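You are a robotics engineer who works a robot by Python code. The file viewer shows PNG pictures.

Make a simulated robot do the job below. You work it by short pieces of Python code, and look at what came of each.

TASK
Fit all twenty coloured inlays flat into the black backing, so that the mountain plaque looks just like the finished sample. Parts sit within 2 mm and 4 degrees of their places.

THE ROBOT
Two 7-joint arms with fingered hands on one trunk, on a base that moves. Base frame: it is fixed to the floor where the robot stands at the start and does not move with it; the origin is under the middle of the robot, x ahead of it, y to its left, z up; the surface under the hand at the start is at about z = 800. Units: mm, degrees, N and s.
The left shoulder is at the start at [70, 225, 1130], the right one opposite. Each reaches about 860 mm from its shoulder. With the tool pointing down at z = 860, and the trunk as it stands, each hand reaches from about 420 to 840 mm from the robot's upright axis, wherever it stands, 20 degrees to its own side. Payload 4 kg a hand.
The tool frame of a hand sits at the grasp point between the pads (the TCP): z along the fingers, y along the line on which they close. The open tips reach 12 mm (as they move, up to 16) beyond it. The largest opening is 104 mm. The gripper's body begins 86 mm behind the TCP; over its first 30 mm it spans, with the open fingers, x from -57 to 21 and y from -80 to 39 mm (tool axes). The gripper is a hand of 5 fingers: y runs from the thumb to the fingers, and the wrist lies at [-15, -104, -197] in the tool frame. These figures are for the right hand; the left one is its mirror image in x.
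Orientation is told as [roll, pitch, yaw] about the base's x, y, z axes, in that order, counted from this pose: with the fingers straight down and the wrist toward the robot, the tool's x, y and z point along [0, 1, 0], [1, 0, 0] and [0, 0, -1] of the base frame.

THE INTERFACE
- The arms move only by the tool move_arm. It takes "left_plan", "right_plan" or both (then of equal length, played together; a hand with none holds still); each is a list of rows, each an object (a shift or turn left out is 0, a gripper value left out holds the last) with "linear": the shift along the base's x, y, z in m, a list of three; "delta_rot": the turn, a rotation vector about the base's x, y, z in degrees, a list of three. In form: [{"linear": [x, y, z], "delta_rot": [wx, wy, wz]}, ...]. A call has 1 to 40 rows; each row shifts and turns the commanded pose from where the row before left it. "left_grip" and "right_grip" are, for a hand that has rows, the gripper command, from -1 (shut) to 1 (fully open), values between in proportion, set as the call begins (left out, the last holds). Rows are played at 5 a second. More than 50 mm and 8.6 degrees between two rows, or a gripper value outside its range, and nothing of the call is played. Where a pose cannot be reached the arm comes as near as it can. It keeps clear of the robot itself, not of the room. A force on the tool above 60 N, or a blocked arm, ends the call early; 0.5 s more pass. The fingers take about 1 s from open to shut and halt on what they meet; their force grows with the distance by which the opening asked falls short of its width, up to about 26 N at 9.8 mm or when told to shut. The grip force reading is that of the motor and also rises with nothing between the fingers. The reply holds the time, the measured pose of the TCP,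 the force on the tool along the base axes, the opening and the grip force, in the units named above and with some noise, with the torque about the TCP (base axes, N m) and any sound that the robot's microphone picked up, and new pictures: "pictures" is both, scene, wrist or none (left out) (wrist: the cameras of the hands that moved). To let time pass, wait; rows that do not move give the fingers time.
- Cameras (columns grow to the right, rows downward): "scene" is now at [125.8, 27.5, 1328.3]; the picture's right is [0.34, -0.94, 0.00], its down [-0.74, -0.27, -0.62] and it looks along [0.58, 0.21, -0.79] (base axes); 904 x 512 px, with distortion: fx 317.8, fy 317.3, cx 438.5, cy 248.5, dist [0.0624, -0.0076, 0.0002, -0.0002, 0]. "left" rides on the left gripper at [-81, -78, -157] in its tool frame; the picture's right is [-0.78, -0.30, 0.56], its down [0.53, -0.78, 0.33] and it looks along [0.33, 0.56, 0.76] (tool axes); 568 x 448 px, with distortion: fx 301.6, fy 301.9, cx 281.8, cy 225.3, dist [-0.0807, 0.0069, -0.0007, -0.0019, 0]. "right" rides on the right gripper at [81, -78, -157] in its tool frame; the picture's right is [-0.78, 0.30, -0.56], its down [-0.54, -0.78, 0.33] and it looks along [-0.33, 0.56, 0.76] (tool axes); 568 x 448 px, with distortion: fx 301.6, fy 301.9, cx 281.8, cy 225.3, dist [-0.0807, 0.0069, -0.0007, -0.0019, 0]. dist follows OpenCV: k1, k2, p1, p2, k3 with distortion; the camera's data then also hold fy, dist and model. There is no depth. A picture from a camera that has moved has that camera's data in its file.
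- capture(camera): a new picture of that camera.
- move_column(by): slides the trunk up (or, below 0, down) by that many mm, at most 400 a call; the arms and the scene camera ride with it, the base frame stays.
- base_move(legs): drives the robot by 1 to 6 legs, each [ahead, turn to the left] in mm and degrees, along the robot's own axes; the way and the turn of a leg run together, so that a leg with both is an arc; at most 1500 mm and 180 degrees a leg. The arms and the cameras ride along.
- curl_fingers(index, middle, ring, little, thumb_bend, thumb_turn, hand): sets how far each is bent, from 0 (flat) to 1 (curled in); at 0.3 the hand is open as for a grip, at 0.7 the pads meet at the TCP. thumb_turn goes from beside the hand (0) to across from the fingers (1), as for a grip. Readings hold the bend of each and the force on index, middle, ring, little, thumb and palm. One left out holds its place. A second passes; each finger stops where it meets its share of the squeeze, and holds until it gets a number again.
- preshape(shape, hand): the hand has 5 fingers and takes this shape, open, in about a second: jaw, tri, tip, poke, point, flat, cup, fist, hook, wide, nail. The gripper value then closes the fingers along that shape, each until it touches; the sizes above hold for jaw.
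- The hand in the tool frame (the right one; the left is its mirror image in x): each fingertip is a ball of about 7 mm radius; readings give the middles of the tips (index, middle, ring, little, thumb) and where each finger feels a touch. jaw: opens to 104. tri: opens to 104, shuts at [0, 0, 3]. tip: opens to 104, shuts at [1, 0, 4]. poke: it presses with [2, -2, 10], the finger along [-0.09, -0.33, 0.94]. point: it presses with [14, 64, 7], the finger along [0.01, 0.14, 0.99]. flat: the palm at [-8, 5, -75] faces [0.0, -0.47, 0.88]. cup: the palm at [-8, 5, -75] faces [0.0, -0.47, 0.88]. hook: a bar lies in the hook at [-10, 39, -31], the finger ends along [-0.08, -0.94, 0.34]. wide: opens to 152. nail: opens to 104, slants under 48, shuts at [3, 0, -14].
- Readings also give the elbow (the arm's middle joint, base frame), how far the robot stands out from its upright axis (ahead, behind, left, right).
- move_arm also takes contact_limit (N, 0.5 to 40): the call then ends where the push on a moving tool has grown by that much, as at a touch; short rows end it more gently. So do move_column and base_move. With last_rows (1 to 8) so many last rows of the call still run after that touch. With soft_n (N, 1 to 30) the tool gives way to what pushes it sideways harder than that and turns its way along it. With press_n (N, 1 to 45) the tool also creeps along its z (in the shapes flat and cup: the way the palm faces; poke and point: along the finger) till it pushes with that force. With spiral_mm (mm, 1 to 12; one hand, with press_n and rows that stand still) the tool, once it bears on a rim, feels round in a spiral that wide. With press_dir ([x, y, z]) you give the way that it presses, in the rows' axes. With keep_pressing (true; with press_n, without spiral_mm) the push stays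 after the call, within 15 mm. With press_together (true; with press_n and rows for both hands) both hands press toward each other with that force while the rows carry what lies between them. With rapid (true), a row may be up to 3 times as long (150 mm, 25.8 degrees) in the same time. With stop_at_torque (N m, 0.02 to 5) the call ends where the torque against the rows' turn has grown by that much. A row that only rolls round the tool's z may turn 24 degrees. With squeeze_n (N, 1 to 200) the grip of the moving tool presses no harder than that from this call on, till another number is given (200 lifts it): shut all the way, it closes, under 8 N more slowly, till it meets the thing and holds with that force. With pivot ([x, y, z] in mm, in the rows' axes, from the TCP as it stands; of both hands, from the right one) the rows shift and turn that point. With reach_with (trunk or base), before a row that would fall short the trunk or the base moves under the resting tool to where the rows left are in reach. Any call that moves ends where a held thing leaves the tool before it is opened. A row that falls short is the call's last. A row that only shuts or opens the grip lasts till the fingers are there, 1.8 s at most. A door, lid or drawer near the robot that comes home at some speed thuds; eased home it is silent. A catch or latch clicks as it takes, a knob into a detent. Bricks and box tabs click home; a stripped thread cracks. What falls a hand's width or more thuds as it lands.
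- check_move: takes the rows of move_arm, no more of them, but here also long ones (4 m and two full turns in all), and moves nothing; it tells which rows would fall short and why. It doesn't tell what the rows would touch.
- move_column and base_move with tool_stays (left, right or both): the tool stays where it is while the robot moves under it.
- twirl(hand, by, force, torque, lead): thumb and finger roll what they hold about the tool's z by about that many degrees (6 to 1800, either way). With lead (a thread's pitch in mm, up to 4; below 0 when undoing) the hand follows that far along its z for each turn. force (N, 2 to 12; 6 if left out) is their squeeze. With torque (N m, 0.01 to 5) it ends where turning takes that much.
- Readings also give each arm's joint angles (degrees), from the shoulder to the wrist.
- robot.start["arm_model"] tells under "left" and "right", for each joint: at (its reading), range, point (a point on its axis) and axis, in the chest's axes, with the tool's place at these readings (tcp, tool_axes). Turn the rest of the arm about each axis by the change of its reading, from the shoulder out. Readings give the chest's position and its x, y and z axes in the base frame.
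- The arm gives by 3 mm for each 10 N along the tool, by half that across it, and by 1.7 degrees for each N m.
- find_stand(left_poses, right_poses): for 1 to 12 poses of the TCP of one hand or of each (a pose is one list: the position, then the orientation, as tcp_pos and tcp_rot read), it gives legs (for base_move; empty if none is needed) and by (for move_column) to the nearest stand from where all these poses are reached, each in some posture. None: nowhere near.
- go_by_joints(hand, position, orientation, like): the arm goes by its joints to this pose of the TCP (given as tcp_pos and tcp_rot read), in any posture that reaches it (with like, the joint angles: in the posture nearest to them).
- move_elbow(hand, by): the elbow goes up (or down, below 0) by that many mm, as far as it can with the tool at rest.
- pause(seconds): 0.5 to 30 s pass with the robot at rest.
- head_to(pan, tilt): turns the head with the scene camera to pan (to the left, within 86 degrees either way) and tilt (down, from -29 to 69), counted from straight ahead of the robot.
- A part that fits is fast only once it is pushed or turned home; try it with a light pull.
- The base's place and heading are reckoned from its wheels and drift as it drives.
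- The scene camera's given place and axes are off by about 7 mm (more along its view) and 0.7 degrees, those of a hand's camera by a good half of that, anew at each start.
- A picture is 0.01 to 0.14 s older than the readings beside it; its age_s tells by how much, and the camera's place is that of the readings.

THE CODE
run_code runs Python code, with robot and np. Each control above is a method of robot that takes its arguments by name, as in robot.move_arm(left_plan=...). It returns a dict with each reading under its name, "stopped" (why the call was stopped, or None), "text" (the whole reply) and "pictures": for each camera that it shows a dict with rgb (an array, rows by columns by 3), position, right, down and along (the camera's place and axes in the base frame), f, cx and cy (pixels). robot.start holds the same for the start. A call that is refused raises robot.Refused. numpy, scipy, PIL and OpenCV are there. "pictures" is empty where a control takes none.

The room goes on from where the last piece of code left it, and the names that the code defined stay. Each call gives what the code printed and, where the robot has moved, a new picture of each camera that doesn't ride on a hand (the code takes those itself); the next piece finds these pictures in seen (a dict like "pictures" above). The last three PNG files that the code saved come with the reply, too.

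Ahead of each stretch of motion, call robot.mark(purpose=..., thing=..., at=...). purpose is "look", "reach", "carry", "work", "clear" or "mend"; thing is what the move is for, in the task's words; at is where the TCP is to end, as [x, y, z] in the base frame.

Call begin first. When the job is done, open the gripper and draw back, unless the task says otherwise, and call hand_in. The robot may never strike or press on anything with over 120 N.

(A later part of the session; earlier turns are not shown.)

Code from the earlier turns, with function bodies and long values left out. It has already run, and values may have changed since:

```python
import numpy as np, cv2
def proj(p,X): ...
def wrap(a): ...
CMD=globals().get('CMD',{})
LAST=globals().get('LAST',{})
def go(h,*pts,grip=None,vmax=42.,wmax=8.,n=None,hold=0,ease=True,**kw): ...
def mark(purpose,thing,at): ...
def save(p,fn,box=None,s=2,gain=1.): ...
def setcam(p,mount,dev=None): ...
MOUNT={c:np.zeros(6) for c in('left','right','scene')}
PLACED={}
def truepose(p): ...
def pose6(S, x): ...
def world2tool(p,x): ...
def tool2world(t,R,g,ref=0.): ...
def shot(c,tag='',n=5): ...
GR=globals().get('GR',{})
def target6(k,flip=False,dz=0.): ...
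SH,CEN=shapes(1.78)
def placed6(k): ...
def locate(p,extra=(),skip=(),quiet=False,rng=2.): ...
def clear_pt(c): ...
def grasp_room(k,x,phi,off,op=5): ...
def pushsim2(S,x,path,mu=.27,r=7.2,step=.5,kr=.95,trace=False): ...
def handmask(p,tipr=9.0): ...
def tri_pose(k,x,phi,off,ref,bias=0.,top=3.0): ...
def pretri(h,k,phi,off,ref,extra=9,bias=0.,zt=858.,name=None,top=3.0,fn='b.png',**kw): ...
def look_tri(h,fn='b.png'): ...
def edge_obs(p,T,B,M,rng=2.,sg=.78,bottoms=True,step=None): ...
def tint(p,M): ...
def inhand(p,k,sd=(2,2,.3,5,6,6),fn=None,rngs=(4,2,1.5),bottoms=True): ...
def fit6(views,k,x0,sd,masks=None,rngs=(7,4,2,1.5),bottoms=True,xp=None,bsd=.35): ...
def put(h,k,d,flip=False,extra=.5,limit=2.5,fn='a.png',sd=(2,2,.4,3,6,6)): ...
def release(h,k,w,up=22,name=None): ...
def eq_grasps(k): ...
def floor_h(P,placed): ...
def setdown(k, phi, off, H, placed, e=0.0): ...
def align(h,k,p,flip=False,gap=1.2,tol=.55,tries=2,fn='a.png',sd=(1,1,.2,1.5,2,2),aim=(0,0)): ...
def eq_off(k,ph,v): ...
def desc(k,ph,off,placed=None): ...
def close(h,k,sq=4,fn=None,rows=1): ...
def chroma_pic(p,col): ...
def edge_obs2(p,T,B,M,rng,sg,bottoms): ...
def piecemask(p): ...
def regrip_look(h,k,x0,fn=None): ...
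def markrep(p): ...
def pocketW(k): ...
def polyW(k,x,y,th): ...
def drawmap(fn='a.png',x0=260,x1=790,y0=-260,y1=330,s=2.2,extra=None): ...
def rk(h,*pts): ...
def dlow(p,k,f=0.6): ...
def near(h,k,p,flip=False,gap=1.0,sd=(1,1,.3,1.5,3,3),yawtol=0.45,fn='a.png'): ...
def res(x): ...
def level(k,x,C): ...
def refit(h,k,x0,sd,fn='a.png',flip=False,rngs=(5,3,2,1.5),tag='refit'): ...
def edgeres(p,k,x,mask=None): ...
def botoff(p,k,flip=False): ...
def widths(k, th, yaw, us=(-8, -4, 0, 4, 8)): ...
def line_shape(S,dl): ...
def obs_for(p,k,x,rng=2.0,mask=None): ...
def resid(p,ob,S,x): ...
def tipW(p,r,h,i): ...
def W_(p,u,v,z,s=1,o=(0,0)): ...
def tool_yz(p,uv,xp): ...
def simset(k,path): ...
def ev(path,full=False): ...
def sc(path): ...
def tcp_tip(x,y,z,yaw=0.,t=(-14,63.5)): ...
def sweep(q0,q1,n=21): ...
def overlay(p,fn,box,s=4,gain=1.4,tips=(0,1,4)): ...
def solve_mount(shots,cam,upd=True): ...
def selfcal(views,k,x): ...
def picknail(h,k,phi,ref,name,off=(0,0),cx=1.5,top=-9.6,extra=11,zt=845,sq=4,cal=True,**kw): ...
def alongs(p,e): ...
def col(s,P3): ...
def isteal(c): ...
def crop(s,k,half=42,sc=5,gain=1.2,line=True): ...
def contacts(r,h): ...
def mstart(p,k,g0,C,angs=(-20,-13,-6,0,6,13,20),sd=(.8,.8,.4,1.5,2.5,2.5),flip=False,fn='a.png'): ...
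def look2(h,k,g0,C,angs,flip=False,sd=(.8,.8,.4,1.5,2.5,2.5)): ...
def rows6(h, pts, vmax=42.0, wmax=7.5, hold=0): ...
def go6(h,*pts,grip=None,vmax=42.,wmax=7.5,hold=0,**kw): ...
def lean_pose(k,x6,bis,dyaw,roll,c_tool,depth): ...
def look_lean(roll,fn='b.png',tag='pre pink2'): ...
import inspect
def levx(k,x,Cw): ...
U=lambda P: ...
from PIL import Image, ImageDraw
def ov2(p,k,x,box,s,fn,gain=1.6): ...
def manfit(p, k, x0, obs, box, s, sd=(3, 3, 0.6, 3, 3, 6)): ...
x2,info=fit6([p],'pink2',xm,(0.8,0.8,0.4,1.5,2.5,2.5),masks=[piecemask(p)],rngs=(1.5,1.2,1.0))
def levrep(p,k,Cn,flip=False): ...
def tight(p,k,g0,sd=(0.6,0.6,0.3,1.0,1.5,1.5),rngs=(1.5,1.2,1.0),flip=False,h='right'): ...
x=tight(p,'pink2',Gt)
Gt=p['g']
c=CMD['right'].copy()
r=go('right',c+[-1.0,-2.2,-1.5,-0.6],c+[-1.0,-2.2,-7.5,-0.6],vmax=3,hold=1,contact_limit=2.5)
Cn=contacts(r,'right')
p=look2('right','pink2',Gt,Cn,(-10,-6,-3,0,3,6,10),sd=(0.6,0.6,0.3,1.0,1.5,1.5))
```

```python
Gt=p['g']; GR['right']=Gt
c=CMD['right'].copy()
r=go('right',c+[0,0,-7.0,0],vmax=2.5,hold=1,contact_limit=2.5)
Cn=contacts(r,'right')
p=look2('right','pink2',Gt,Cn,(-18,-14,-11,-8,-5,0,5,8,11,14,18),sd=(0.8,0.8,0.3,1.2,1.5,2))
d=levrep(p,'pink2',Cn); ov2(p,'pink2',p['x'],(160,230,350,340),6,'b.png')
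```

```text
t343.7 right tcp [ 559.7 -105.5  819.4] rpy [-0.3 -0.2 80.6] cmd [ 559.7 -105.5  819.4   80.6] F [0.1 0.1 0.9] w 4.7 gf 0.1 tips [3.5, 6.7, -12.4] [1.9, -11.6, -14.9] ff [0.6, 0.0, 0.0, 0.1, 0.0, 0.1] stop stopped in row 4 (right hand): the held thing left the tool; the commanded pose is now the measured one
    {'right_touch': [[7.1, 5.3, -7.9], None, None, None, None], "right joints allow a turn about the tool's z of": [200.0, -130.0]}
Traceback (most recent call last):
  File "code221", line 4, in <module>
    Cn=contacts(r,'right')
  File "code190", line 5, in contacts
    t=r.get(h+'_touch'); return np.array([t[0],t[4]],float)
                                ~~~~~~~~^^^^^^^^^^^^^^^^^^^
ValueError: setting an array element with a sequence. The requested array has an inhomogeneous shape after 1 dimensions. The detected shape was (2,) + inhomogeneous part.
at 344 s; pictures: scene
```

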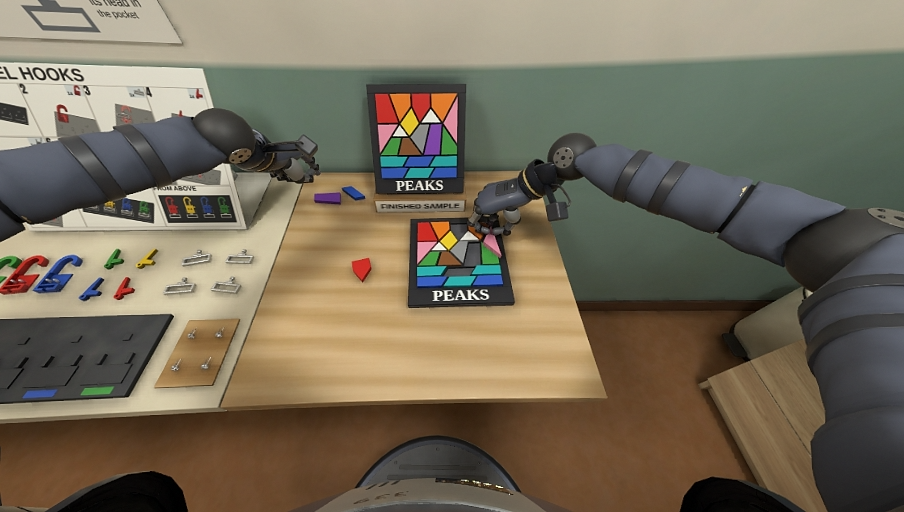

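```python
print(r['text'][:1500])
p=shot('right','slip'); save(p,'a.png',(130,180,370,380),5,1.6)
s_=shot('scene','slip'); save(s_,'s.png',(440,190,540,290),10,1.3)
```

```text
t: 343.7
left_tcp_pos: [877.7, 347.5, 870.2]
left_tcp_rot: [0.0, -0.2, -23.3]
left_wrist_force: [-0.2, 0.1, -0.4]
left_wrist_torque: [-0.02, 0.01, 0.0]
left_gripper_width: 95.9
left_finger_force: 0.1
left_shape: point
left_bend: [0.29, 1.0, 1.0, 1.0, 0.98, 0.88]
left_finger forces: [0.0, 0.0, 0.1, 0.0, 0.0, 0.1]
left_fingertips: [[-13.9, 63.6, -0.7], [10.3, -7.2, -58.5], [25.0, -9.2, -62.6], [36.1, -10.3, -67.3], [-17.6, 31.9, -26.8]]
left_joint angles: [86.8, 54.5, -97.1, 93.8, 58.8, -53.9, 51.3]
left_elbow: [630.3, 665.5, 1121.7]
right_tcp_pos: [654.0, 13.1, 819.4]
right_tcp_rot: [-0.3, -0.2, 57.2]
right_wrist_force: [0.1, 0.1, 0.9]
right_wrist_torque: [-0.02, 0.02, 0.02]
right_gripper_width: 4.7
right_finger_force: 0.1
right_shape: nail
right_bend: [0.75, 0.93, 0.95, 0.96, 0.5, 1.0]
right_finger forces: [0.6, 0.0, 0.0, 0.1, 0.0, 0.1]
right_fingertips: [[3.5, 6.7, -12.4], [-8.1, -4.2, -46.8], [-24.9, -6.9, -56.4], [-35.6, -9.1, -62.8], [1.9, -11.6, -14.9]]
right_touch: [[7.1, 5.3, -7.9], -, -, -, -]
right_joint angles: [74.3, 39.7, -86.6, 85.3, 103.5, -53.0, -44.5]
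right_elbow: [319.3, -181.6, 1059.5]
right joints allow a turn about the tool's z of: [200.0, -130.0]
trunk travel left (down, up): [-627.0, 313.0]
robot x, y, heading: [182.2, 332.2, -23.4]
stands out: [702.0, 270.0, 553.0, 490.0]
chest position: [184.1, 332.9, 1131.7]
chest axes: [[0.9184, -0.3955, -0.0001], [0.3955, 0.9184, -0.0001], [0.0001, 0.0001, 1.0]]
head pan, tilt: [-0.1, 52.0]
stopped in row 4 (right h
at 344 s; pictures: a.png, s.png
```

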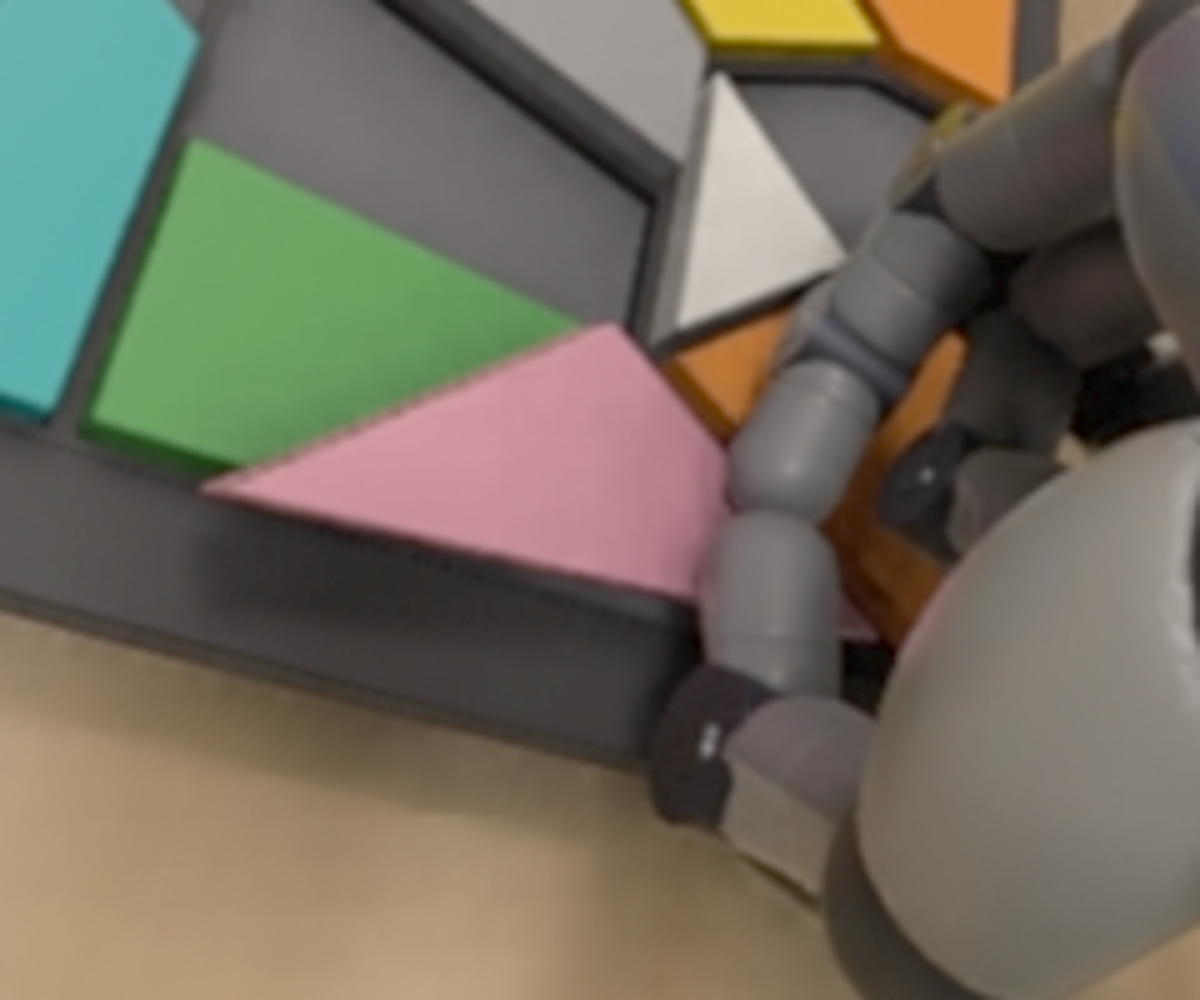

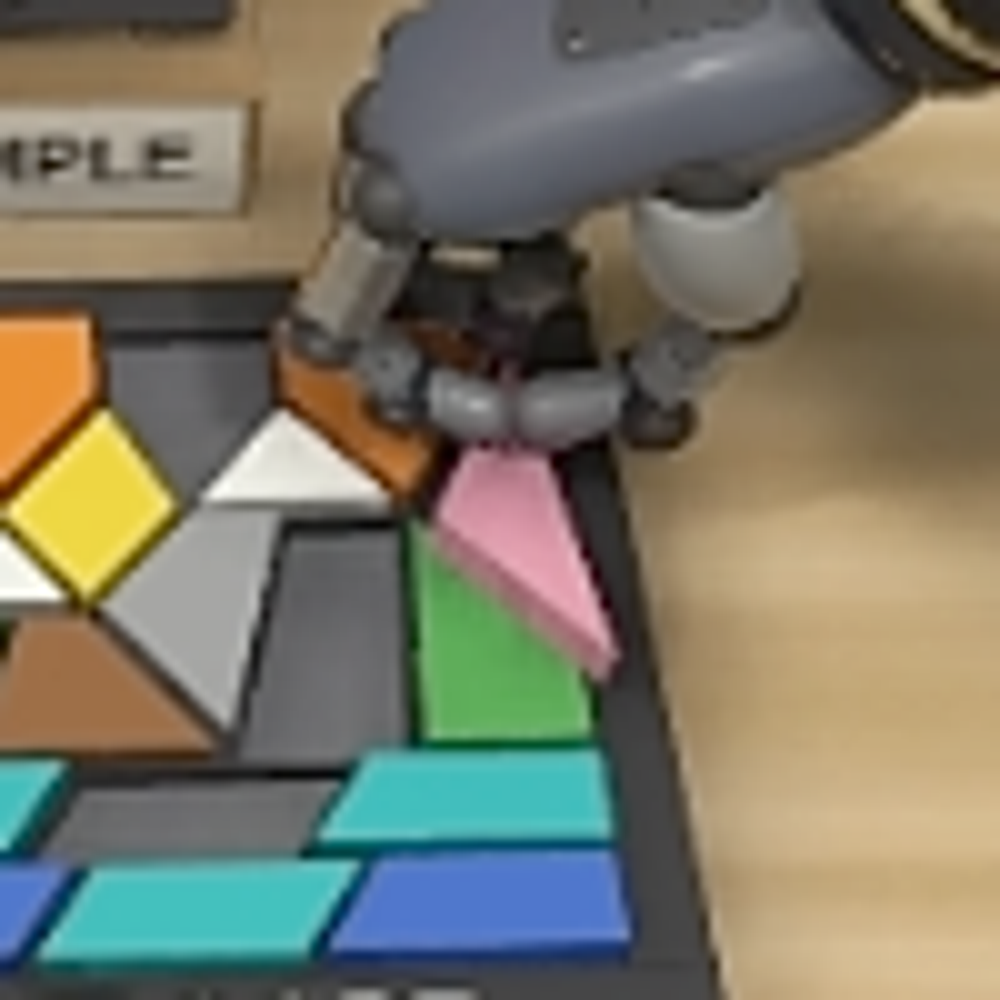

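```python
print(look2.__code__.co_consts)
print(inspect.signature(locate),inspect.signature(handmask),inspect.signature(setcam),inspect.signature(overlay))
x0=np.array([539,-106,828,-87,0,10.])
p['mask']=handmask(p) if len(inspect.signature(handmask).parameters)==1 else None
print(p.keys())
```

```text
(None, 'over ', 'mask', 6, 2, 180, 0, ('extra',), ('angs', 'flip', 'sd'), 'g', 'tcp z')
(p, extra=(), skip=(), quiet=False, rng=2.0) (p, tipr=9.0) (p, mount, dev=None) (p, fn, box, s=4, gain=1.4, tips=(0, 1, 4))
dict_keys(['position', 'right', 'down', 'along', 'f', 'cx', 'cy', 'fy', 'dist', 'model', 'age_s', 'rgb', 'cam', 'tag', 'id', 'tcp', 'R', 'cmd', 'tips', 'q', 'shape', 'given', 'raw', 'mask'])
at 344 s; pictures: none, as the robot has not moved
```

```python
import dis
def prep(h,tag):
    p=shot(h,tag); p['mask']=handmask(p); setcam(p,MOUNT[h],np.zeros(6)); return p
setcam(p,MOUNT['right'],np.zeros(6))
locate(p,extra=[pose6(SH['pink2'],x0)])
obs=[(0,0,2,260,496),(0,0,2,450,538),(0,0,2,690,592),(0,1,2,300,456),(0,1,2,450,392),(0,1,2,590,333),(0,0,1,630,342),(0,0,1,720,445),(1,1,2,230,474),(1,1,2,400,403),(1,0,2,230,498),(1,0,2,400,539)]
xm=manfit(p,'pink2',x0,obs,(130,180,370,380),5,sd=(5,5,2,5,5,5)); print(xm); p['x']=xm; botoff(p,'pink2')
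x2,info=fit6([p],'pink2',xm,(1,1,0.8,1.5,2.5,2.5),masks=[p['mask']],rngs=(1.5,1.2,1.0)); print(x2,info['n'],info['rms']);p['x']=x2; botoff(p,'pink2')
ov2(p,'pink2',x2,(130,180,370,380),5,'a.png')
print(truepose(p)[0]); print(np.round(pose6(SH['pink2'],x2),1))
print({k:np.round(pose6(SH[k],placed6(k))[0][:,:2],1).tolist() for k in ['green2','orange2']})
```

```text
locate dev [ 0.13  0.08  0.36  0.03 -0.1  -0.05] sd [0.04 0.08 0.14] ribs 1 1.32 edges 115 1.06 {} true-cmd [0.27 0.76 0.52] [-0.4  -0.28 -0.09]
man rms 0.18051299090177816
[ 537.75713924 -107.35283508  827.41722549  -82.41445824    7.54081341    6.58178972]
[[-11.56, 4.49, 1.53], [-13.19, -0.67, 10.3], [-10.39, -3.9, 9.95]]
[ 537.64853445 -107.46766778  827.35552751  -82.23484324    8.34177608    8.37186631] 19 0.2
[[-12.16, 4.81, 0.07], [-13.58, -0.72, 10.73], [-10.64, -4.1, 10.97]]
[ 559.99564276 -104.71958708  819.91796748]
[[[ 583.5 -110.1  820.2]
  [ 532.1  -89.6  830.8]
  [ 497.4 -122.8  831.1]]

 [[ 582.  -108.7  810.4]
  [ 530.6  -88.1  821. ]
  [ 495.9 -121.3  821.3]]]
{'green2': [[538.9, -86.4], [483.0, -84.6], [484.5, -117.9], [500.1, -117.2]], 'orange2': [[595.8, -61.4], [572.3, -62.3], [546.4, -85.0], [598.3, -111.9]]}
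at 344 s; pictures: a.png
```

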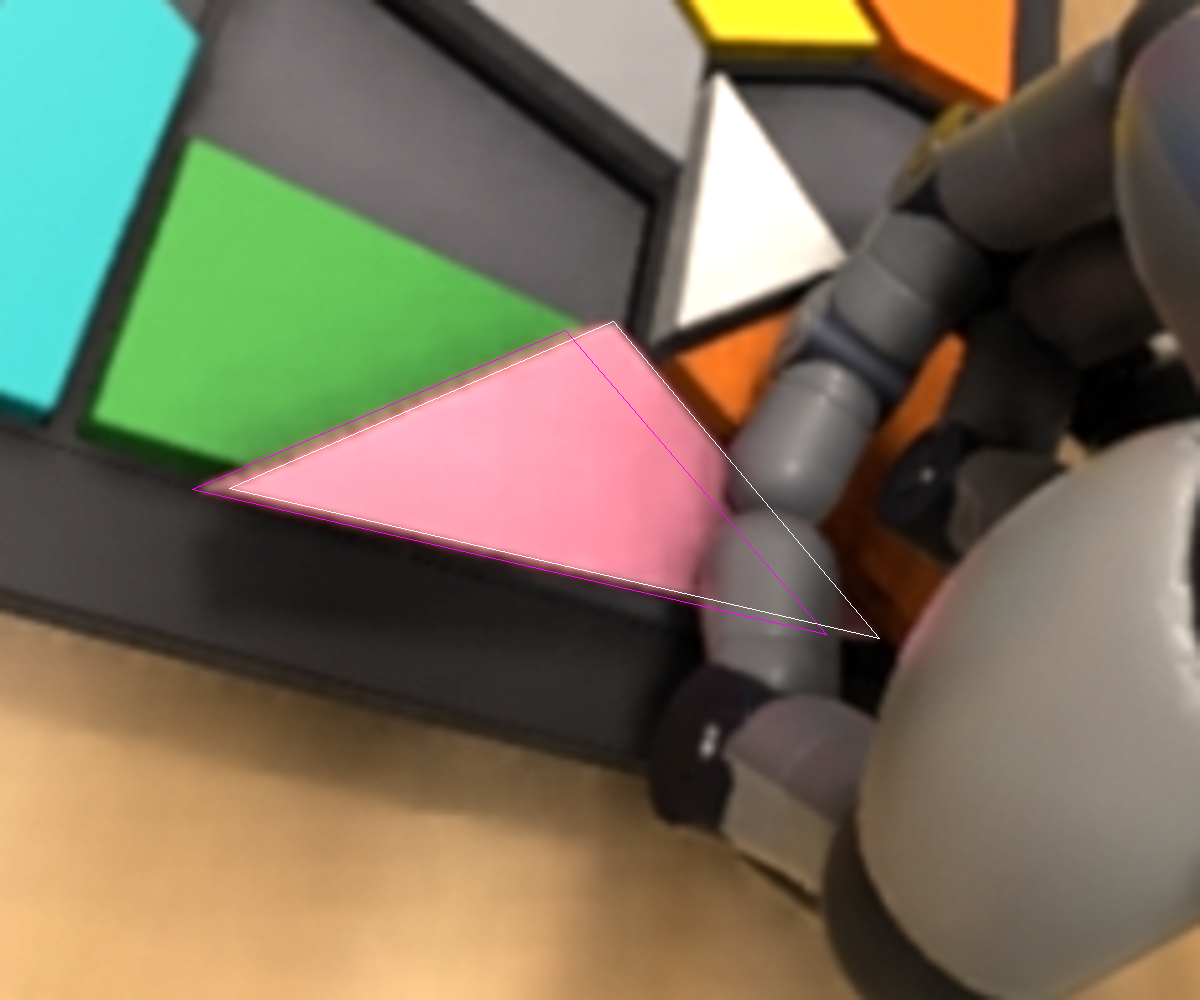

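```python
mark('mend','pink inlay',[513,-90,832])
c=CMD['right'].copy()
r=go('right',[c[0],c[1],832,c[3]],[545,-99,848,81],[514,-92,852,81],vmax=25)
r=robot.preshape(shape='poke',hand='right'); LAST['r']=r
print(r['right_fingertips'],r['right_tcp_pos'],r['right_wrist_force'])
p=prep('right','poke'); locate(p,extra=[pose6(SH['pink2'],x2)])
x3,info=fit6([p],'pink2',x2,(1,1,0.8,1.5,2.5,2.5),masks=[p['mask']],rngs=(3,2,1.5,1.0)); print(x3,info['n'],info['rms']);p['x']=x3; botoff(p,'pink2')
ov2(p,'pink2',x3,(160,180,420,400),4,'a.png')
print('tip',tipW(p,r,'right',0),'thumb',tipW(p,r,'right',4))
```

```text
t345.3 right tcp [513.9 -91.7 850. ] rpy [-0.2 -0.1 81.2] cmd [514. -92. 852.  81.] F [-0.3  0.3 -0.1] w 0.2 gf 4.3 tips [4.6, 3.2, -13.4] [2.1, -7.3, -14.6] ff [0.1, 0.1, 0.0, 0.0, 0.1, 0.0] stop None
    {"right joints allow a turn about the tool's z of": [180.0, -150.0]}
[[2.0, 2.5, 3.2], [-8.6, -2.5, -43.7], [-24.8, -5.7, -51.7], [-39.0, -9.3, -53.8], [10.9, 2.3, -38.3]] [617.2, 44.2, 849.9] [-0.4, 0.3, 1.0]
locate dev [ 1.04  0.18  0.58  0.08 -0.06 -0.05] sd [0.05 0.1  0.15] ribs 1 0.81 edges 72 0.7 {'red2': 0.04} true-cmd [ 0.45  0.98 -0.79] [-0.22 -0.27  0.08]
[ 537.91278434 -107.48755299  827.40746999  -82.53656379    7.68868733    7.29111721] 13 0.28
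[[-11.61, 4.33, 0.95], [-13.09, -0.78, 10.42], [-10.34, -3.96, 10.43]]
tip [512.87962987 -88.22441429 848.01237516] thumb [503.87113307 -87.20888283 889.47700686]
at 347 s; pictures: scene, a.png
```

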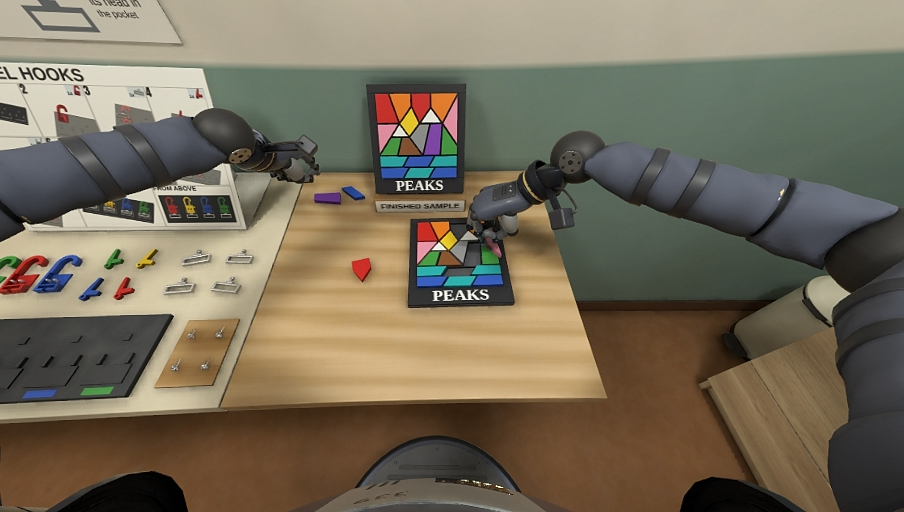

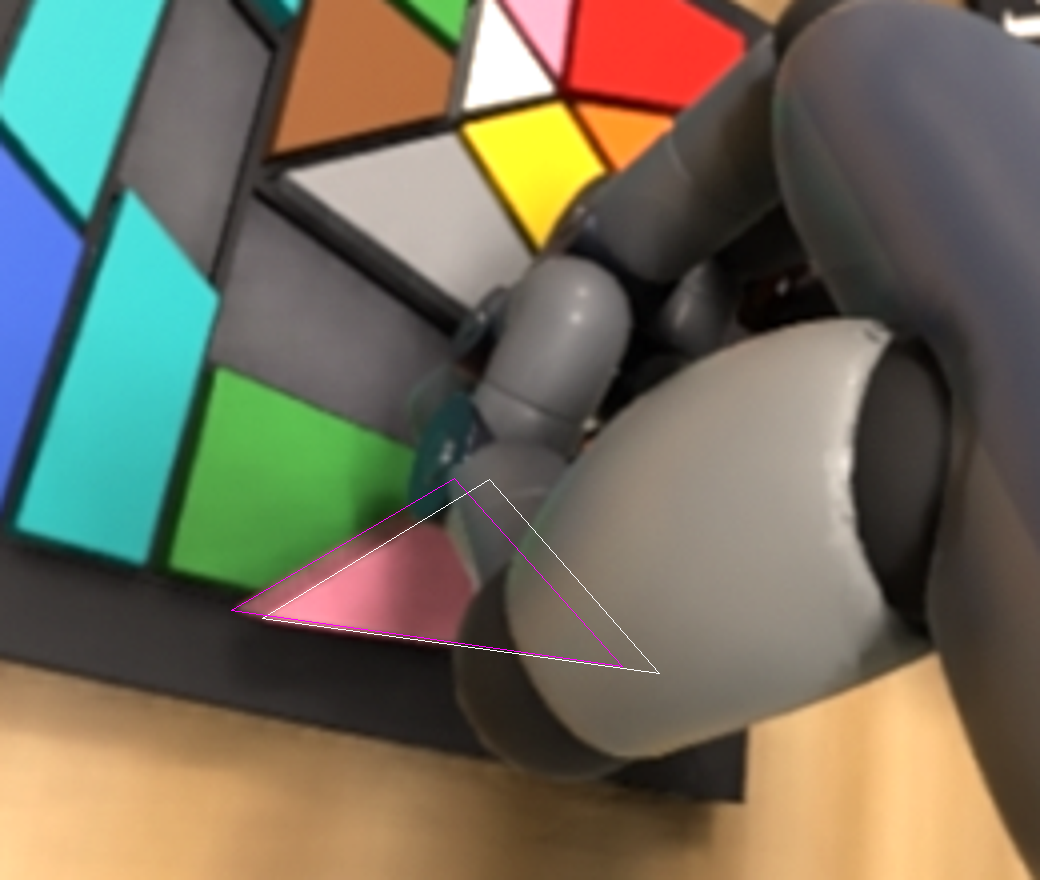

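```python
tip=tipW(p,r,'right',0); c=CMD['right'].copy()
st=c+np.r_[np.array([513.5,-90.3,829.2])-tip,0]
mark('mend','pink inlay',st[:3]+[17,0,0])
r=go('right',st+[0,0,6,0],st,st+[4,0,0,0],st+[12,0,0,0],vmax=4,hold=1,contact_limit=2.5)
p=prep('right','poke'); locate(p,extra=[pose6(SH['pink2'],x2+[4,0,0,0,0,0])])
print('tip',tipW(p,r,'right',0))
save(p,'a.png',(160,180,420,400),4,1.6)
s_=shot('scene','slip'); save(s_,'s.png',(440,190,540,290),10,1.3)
```

```text
t349.1 right tcp [526.3 -94.7 834. ] rpy [-0.1 -0.1 81.2] cmd [526.6 -94.1 833.2  81. ] F [-0.1 -0.4 -0.7] w 0.2 gf 0.0 tips [2.0, -0.7, 2.8] [6.9, -2.3, -41.3] ff [0.1, 0.1, 0.1, 0.0, 0.0, 0.1] stop None
    {"right joints allow a turn about the tool's z of": [180.0, -150.0]}
locate dev [ 0.95  0.26 -0.03  0.14 -0.09 -0.05] sd [0.04 0.08 0.14] ribs 1 0.94 edges 86 0.88 {'red2': 0.01} true-cmd [0.61 0.11 0.79] [-0.21 -0.23  0.08]
tip [525.15377453 -94.34156294 831.16316921]
at 349 s; pictures: scene, a.png, s.png
```

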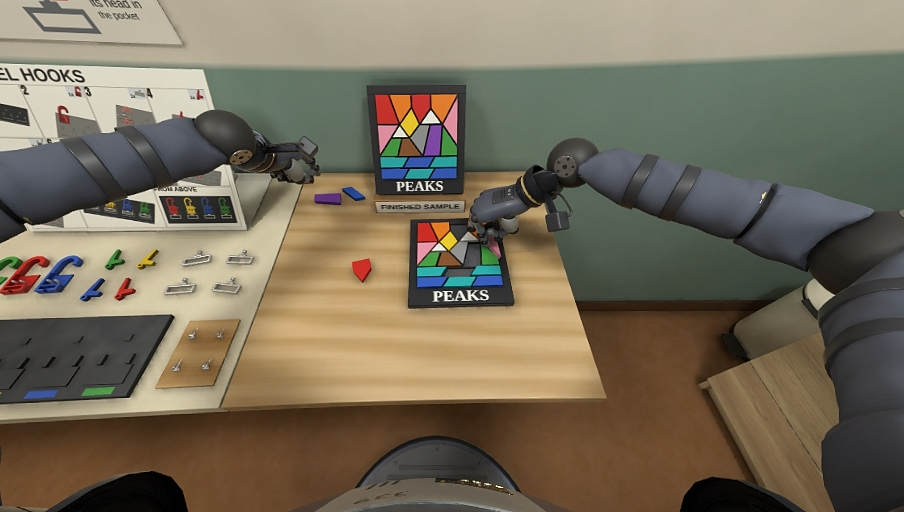

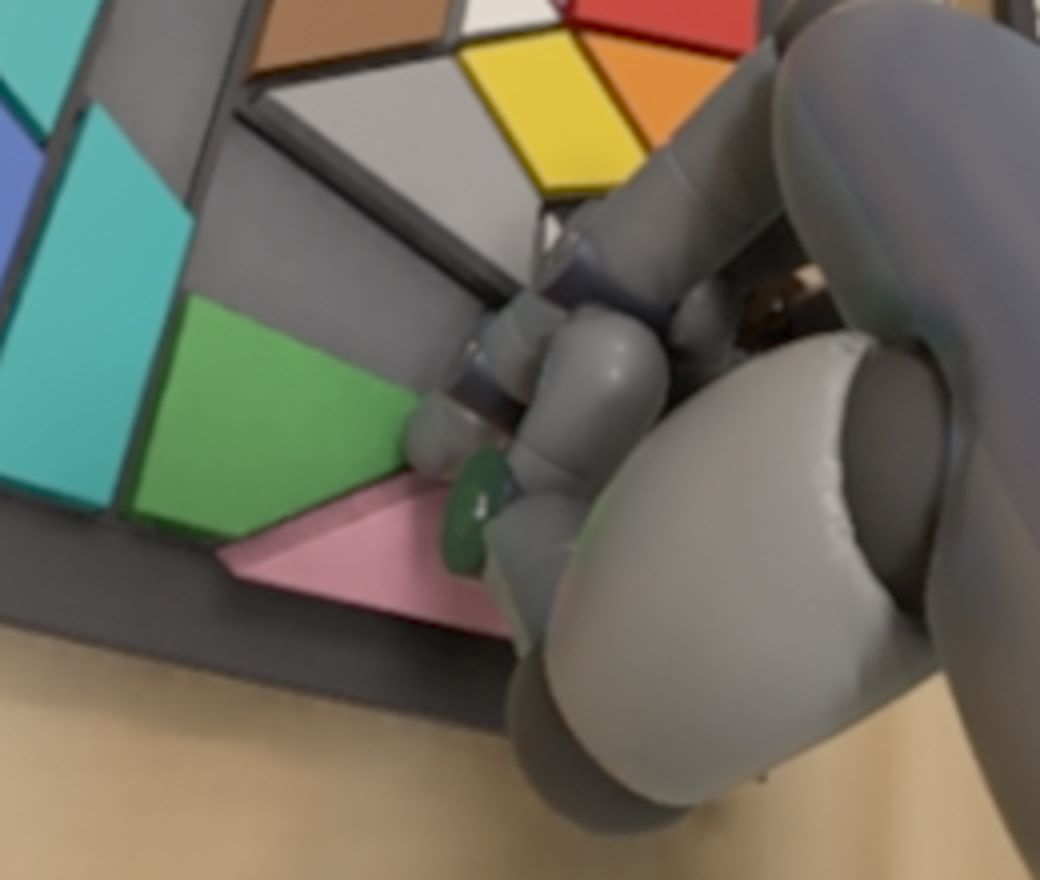

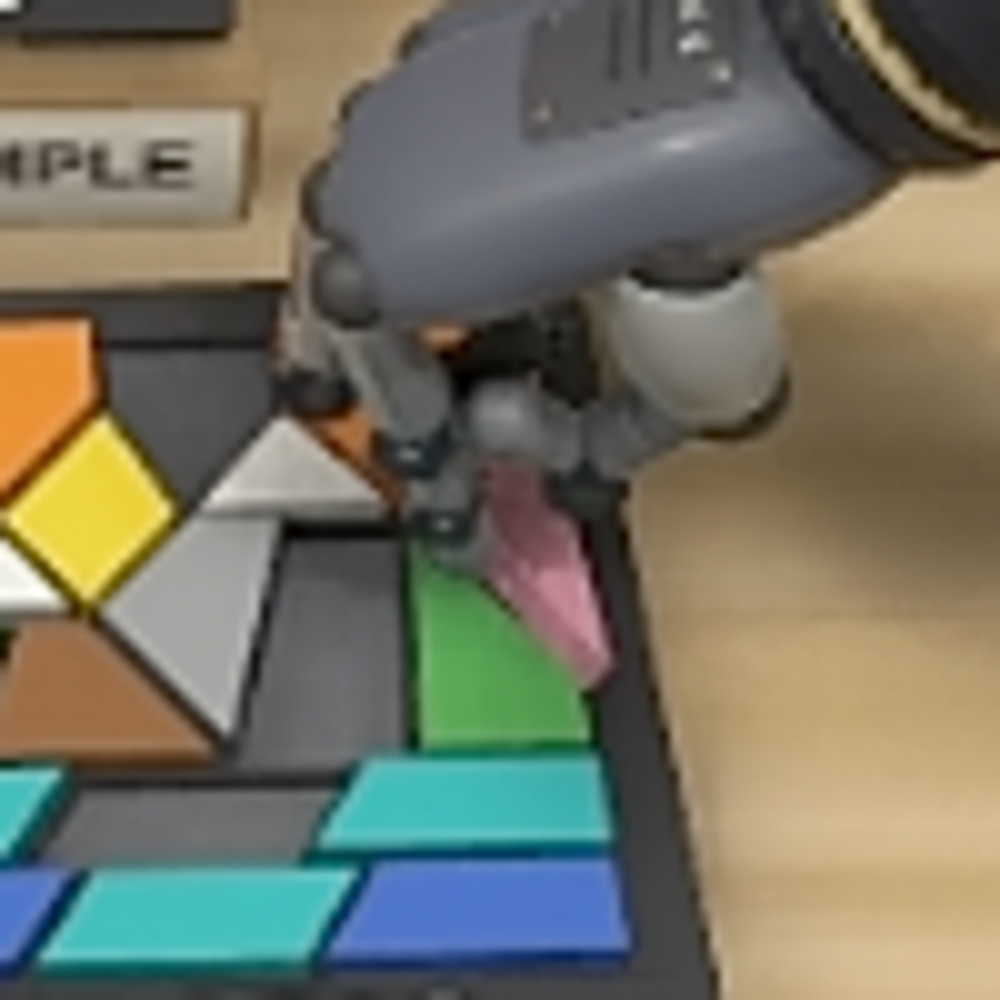

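```python
print(MOUNT.keys())
s_['mask']=np.zeros(s_['rgb'].shape[:2],bool) if p['mask'].dtype==bool else np.zeros_like(s_['rgb'][...,0])
print(p['mask'].dtype,p['mask'].mean(), p['mask'][300,350],p['mask'][20,20])
try:
    setcam(s_,MOUNT['scene'],np.zeros(6))
except Exception as e: print('e',e)
im=Image.fromarray(np.clip(s_['rgb']*1.3,0,255).astype(np.uint8)).crop((440,190,540,290)).resize((1000,1000),Image.BICUBIC); d=ImageDraw.Draw(im)
for k in ['green2','teal3','blue3','tealM','yellow','white1','white2','grey','brown']:
    u=(np.array(proj(s_,pose6(SH[k],placed6(k))[0]))-[440,190]+0.5)*10
    d.line([tuple(v) for v in list(u)+[u[0]]],fill='white')
im.save('s.png')
```

```text
dict_keys(['left', 'right', 'scene'])
bool 0.7615733463279678 False True
at 349 s; pictures: s.png
```

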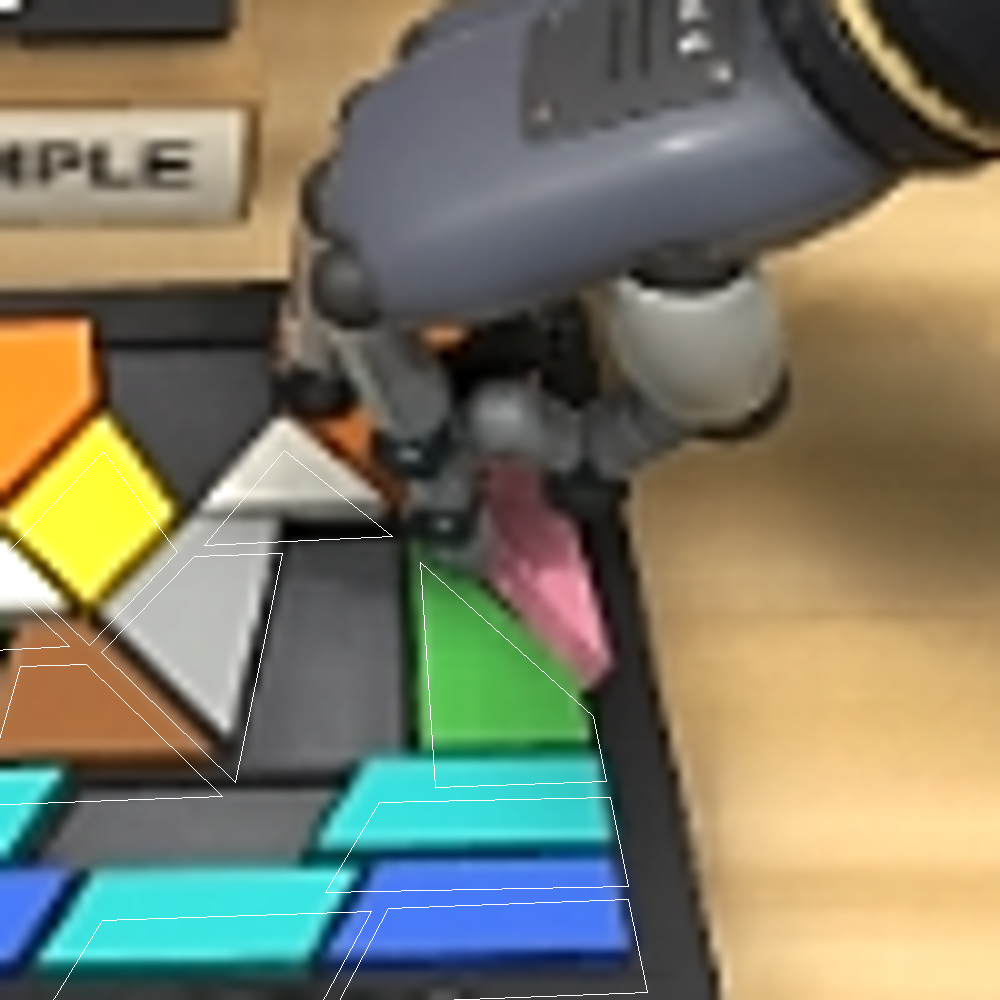

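```python
import scipy.optimize as so
def calscene(s_,d0=np.zeros(6),keys=None,roi=None):
    keys=keys or list(PLACED)
    dev=np.array(d0,float)
    return dev
pts=[('green2',1,(427,745)),('green2',2,(590,742)),('yellow',None,None)]
def near_v(k,uv):
    T=pose6(SH[k],placed6(k))[0]; u=(np.array(proj(s_,T))-[440,190]+0.5)*10
    return T[np.argmin(np.linalg.norm(u-np.array(uv),axis=1))]
man=[('green2',(437,787),(427,746)),('green2',(606,781),(591,742)),('teal3',(628,886),(614,843)),('teal3',(326,892),(312,848)),('teal3',(380,802),(368,759)),('blue3',(647,992),(632,950)),('yellow',(104,451),(104,413)),('yellow',(177,553),(177,510)),('yellow',(90,645),(88,603)),('grey',(235,782),(229,739)),('grey',(282,554),(279,515))]
P3=np.array([near_v(k,a) for k,a,b in man]); UV=np.array([b for k,a,b in man])/10+[440,190]-0.5
def rs(d):
    setcam(s_,MOUNT['scene'],d); return np.r_[((np.array(proj(s_,P3))-UV)/0.3).ravel(),d/np.array([8,8,8,1,1,1])]
o=so.least_squares(rs,np.zeros(6),diff_step=None,x_scale=[1,1,1,.1,.1,.1]); print(o.x,np.sqrt(np.mean(o.fun[:-6]**2))*0.3); setcam(s_,MOUNT['scene'],o.x)
def manfit2(k,x0,views,sd):
    x0=np.array(x0,float)
    def rs(x):
        TB=pose6(SH[k],x); out=[]
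        for p,box,s,obs in views:
            UU=[(np.array(proj(p,P))-box[:2]+0.5)*s for P in TB]
            for l,i,j,u,v in obs:
                if j is None: out+=list((UU[l][i]-[u,v])/s/0.8); continue
                a,b=UU[l][i],UU[l][j]; d=(b-a)/np.linalg.norm(b-a)
                out.append((d[0]*(v-a[1])-d[1]*(u-a[0]))/s/0.4)
        return np.r_[out,(x-x0)/np.array(sd)]
    o=so.least_squares(rs,x0); print('man rms',np.sqrt(np.mean(o.fun[:-6]**2))*0.4); return o.x
oh=[(1,2,None,215,550),(0,2,None,239,577),(1,1,2,280,524),(1,1,2,400,476),(0,1,2,300,551),(0,1,2,430,496),(0,0,2,300,592),(0,0,2,500,636)]
os_=[(1,2,None,593,690),(0,2,None,612,668),(0,0,2,600,625),(0,0,2,572,530),(1,1,2,500,597),(1,1,2,560,658)]
x4=manfit2('pink2',[542,-108,824,-85,20,3],[(p,(160,180,420,400),4,oh),(s_,(440,190,540,290),10,os_)],(6,6,5,8,15,8)); print(x4); p['x']=x4; botoff(p,'pink2')
ov2(p,'pink2',x4,(160,180,420,400),4,'a.png'); ov2(s_,'pink2',x4,(440,190,540,290),10,'s.png',1.3); print(np.round(pose6(SH['pink2'],x4),1))
```

```text
[-8.07364565 -2.7919958   5.61795308 -0.23309699  0.52465336  0.66693008] 0.14248002000973709
man rms 0.21343848755141182
[ 542.05954305 -110.84694006  823.82915744  -86.55388222   24.76193697    8.20532574]
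[[-8.2, 2.16, -4.6], [-7.37, -2.56, 12.89], [-7.39, -1.55, 5.31]]
[[[ 587.4 -115.5  814.7]
  [ 538.2  -94.1  832.2]
  [ 500.6 -122.9  824.6]]

 [[ 586.  -111.3  805.7]
  [ 536.9  -90.   823.2]
  [ 499.2 -118.8  815.6]]]
at 349 s; pictures: a.png, s.png
```

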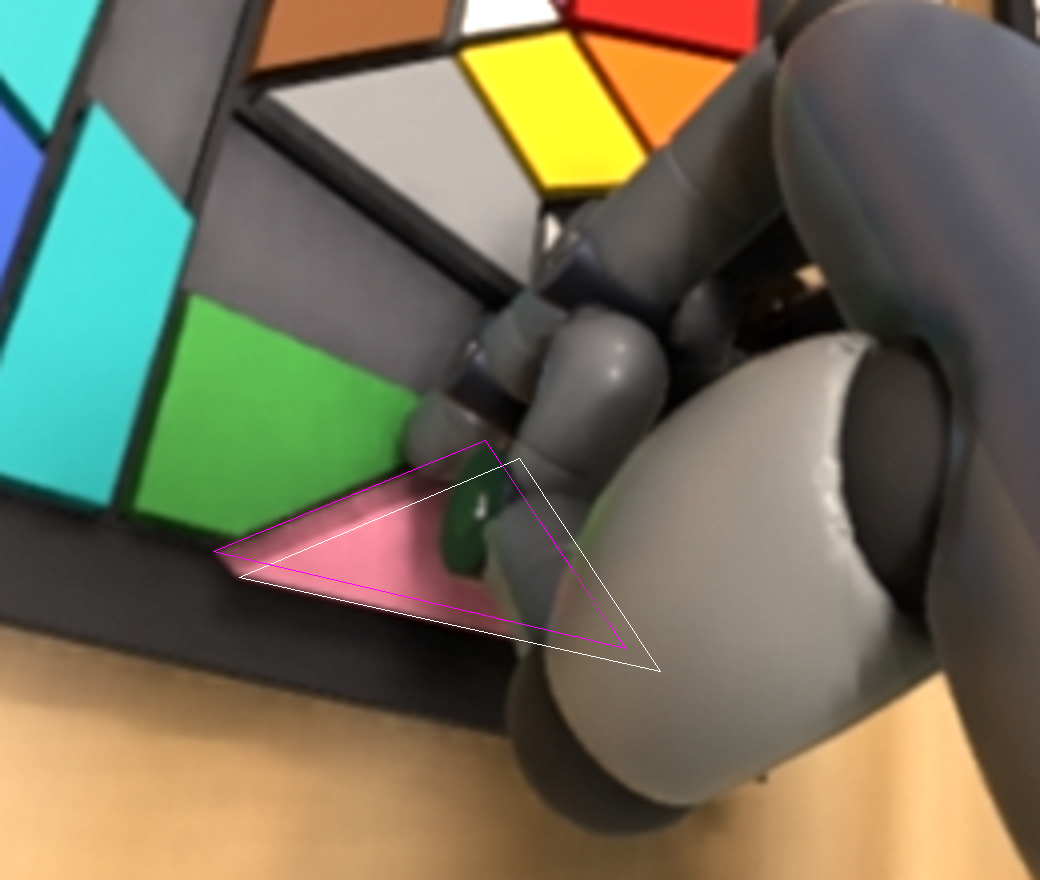

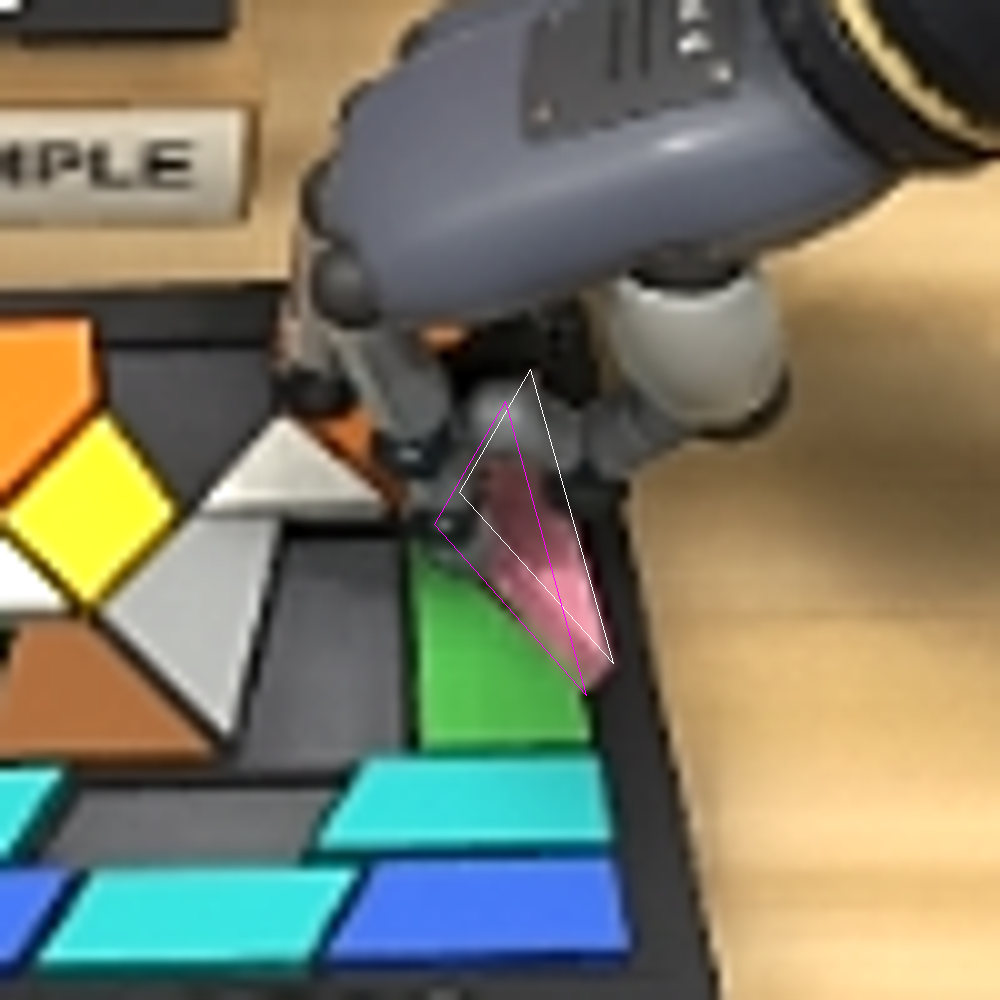

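```python
c=CMD['right'].copy()
r=go('right',c+[2.5,1.3,-1.3,0],c+[5,2.6,-2.5,0],c+[7,4.2,-2.5,0],vmax=2.5,hold=1,contact_limit=2.5)
p=prep('right','poke'); locate(p,extra=[pose6(SH['pink2'],[546,-108,824,-87,10,3])])
print('tip',tipW(p,r,'right',0))
ov2(p,'pink2',target6('pink2'),(160,180,420,400),4,'a.png')
s_=shot('scene','slip'); save(s_,'s.png',(440,190,540,290),10,1.3)
```

```text
t350.8 right tcp [533.8 -89.  830.4] rpy [-0.1 -0.1 81.2] cmd [533.6 -89.9 830.7  81. ] F [ 0.5 -0.1  0.5] w 0.2 gf 0.0 tips [1.8, 1.0, 3.0] [6.9, -2.3, -41.3] ff [0.5, 0.1, 0.1, 0.1, 0.1, 0.0] stop None
    {'right_touch': [[1.3, 2.6, 9.7], None, None, None, None], "right joints allow a turn about the tool's z of": [190.0, -140.0]}
locate dev [ 0.46 -0.15  0.52  0.11 -0.11 -0.03] sd [0.04 0.08 0.14] ribs 1 1.28 edges 98 1.03 {'red2': 0.08} true-cmd [0.82 0.53 0.5 ] [-0.29 -0.24  0.07]
tip [532.83270405 -88.06733847 828.17947291]
at 351 s; pictures: scene, a.png, s.png
```

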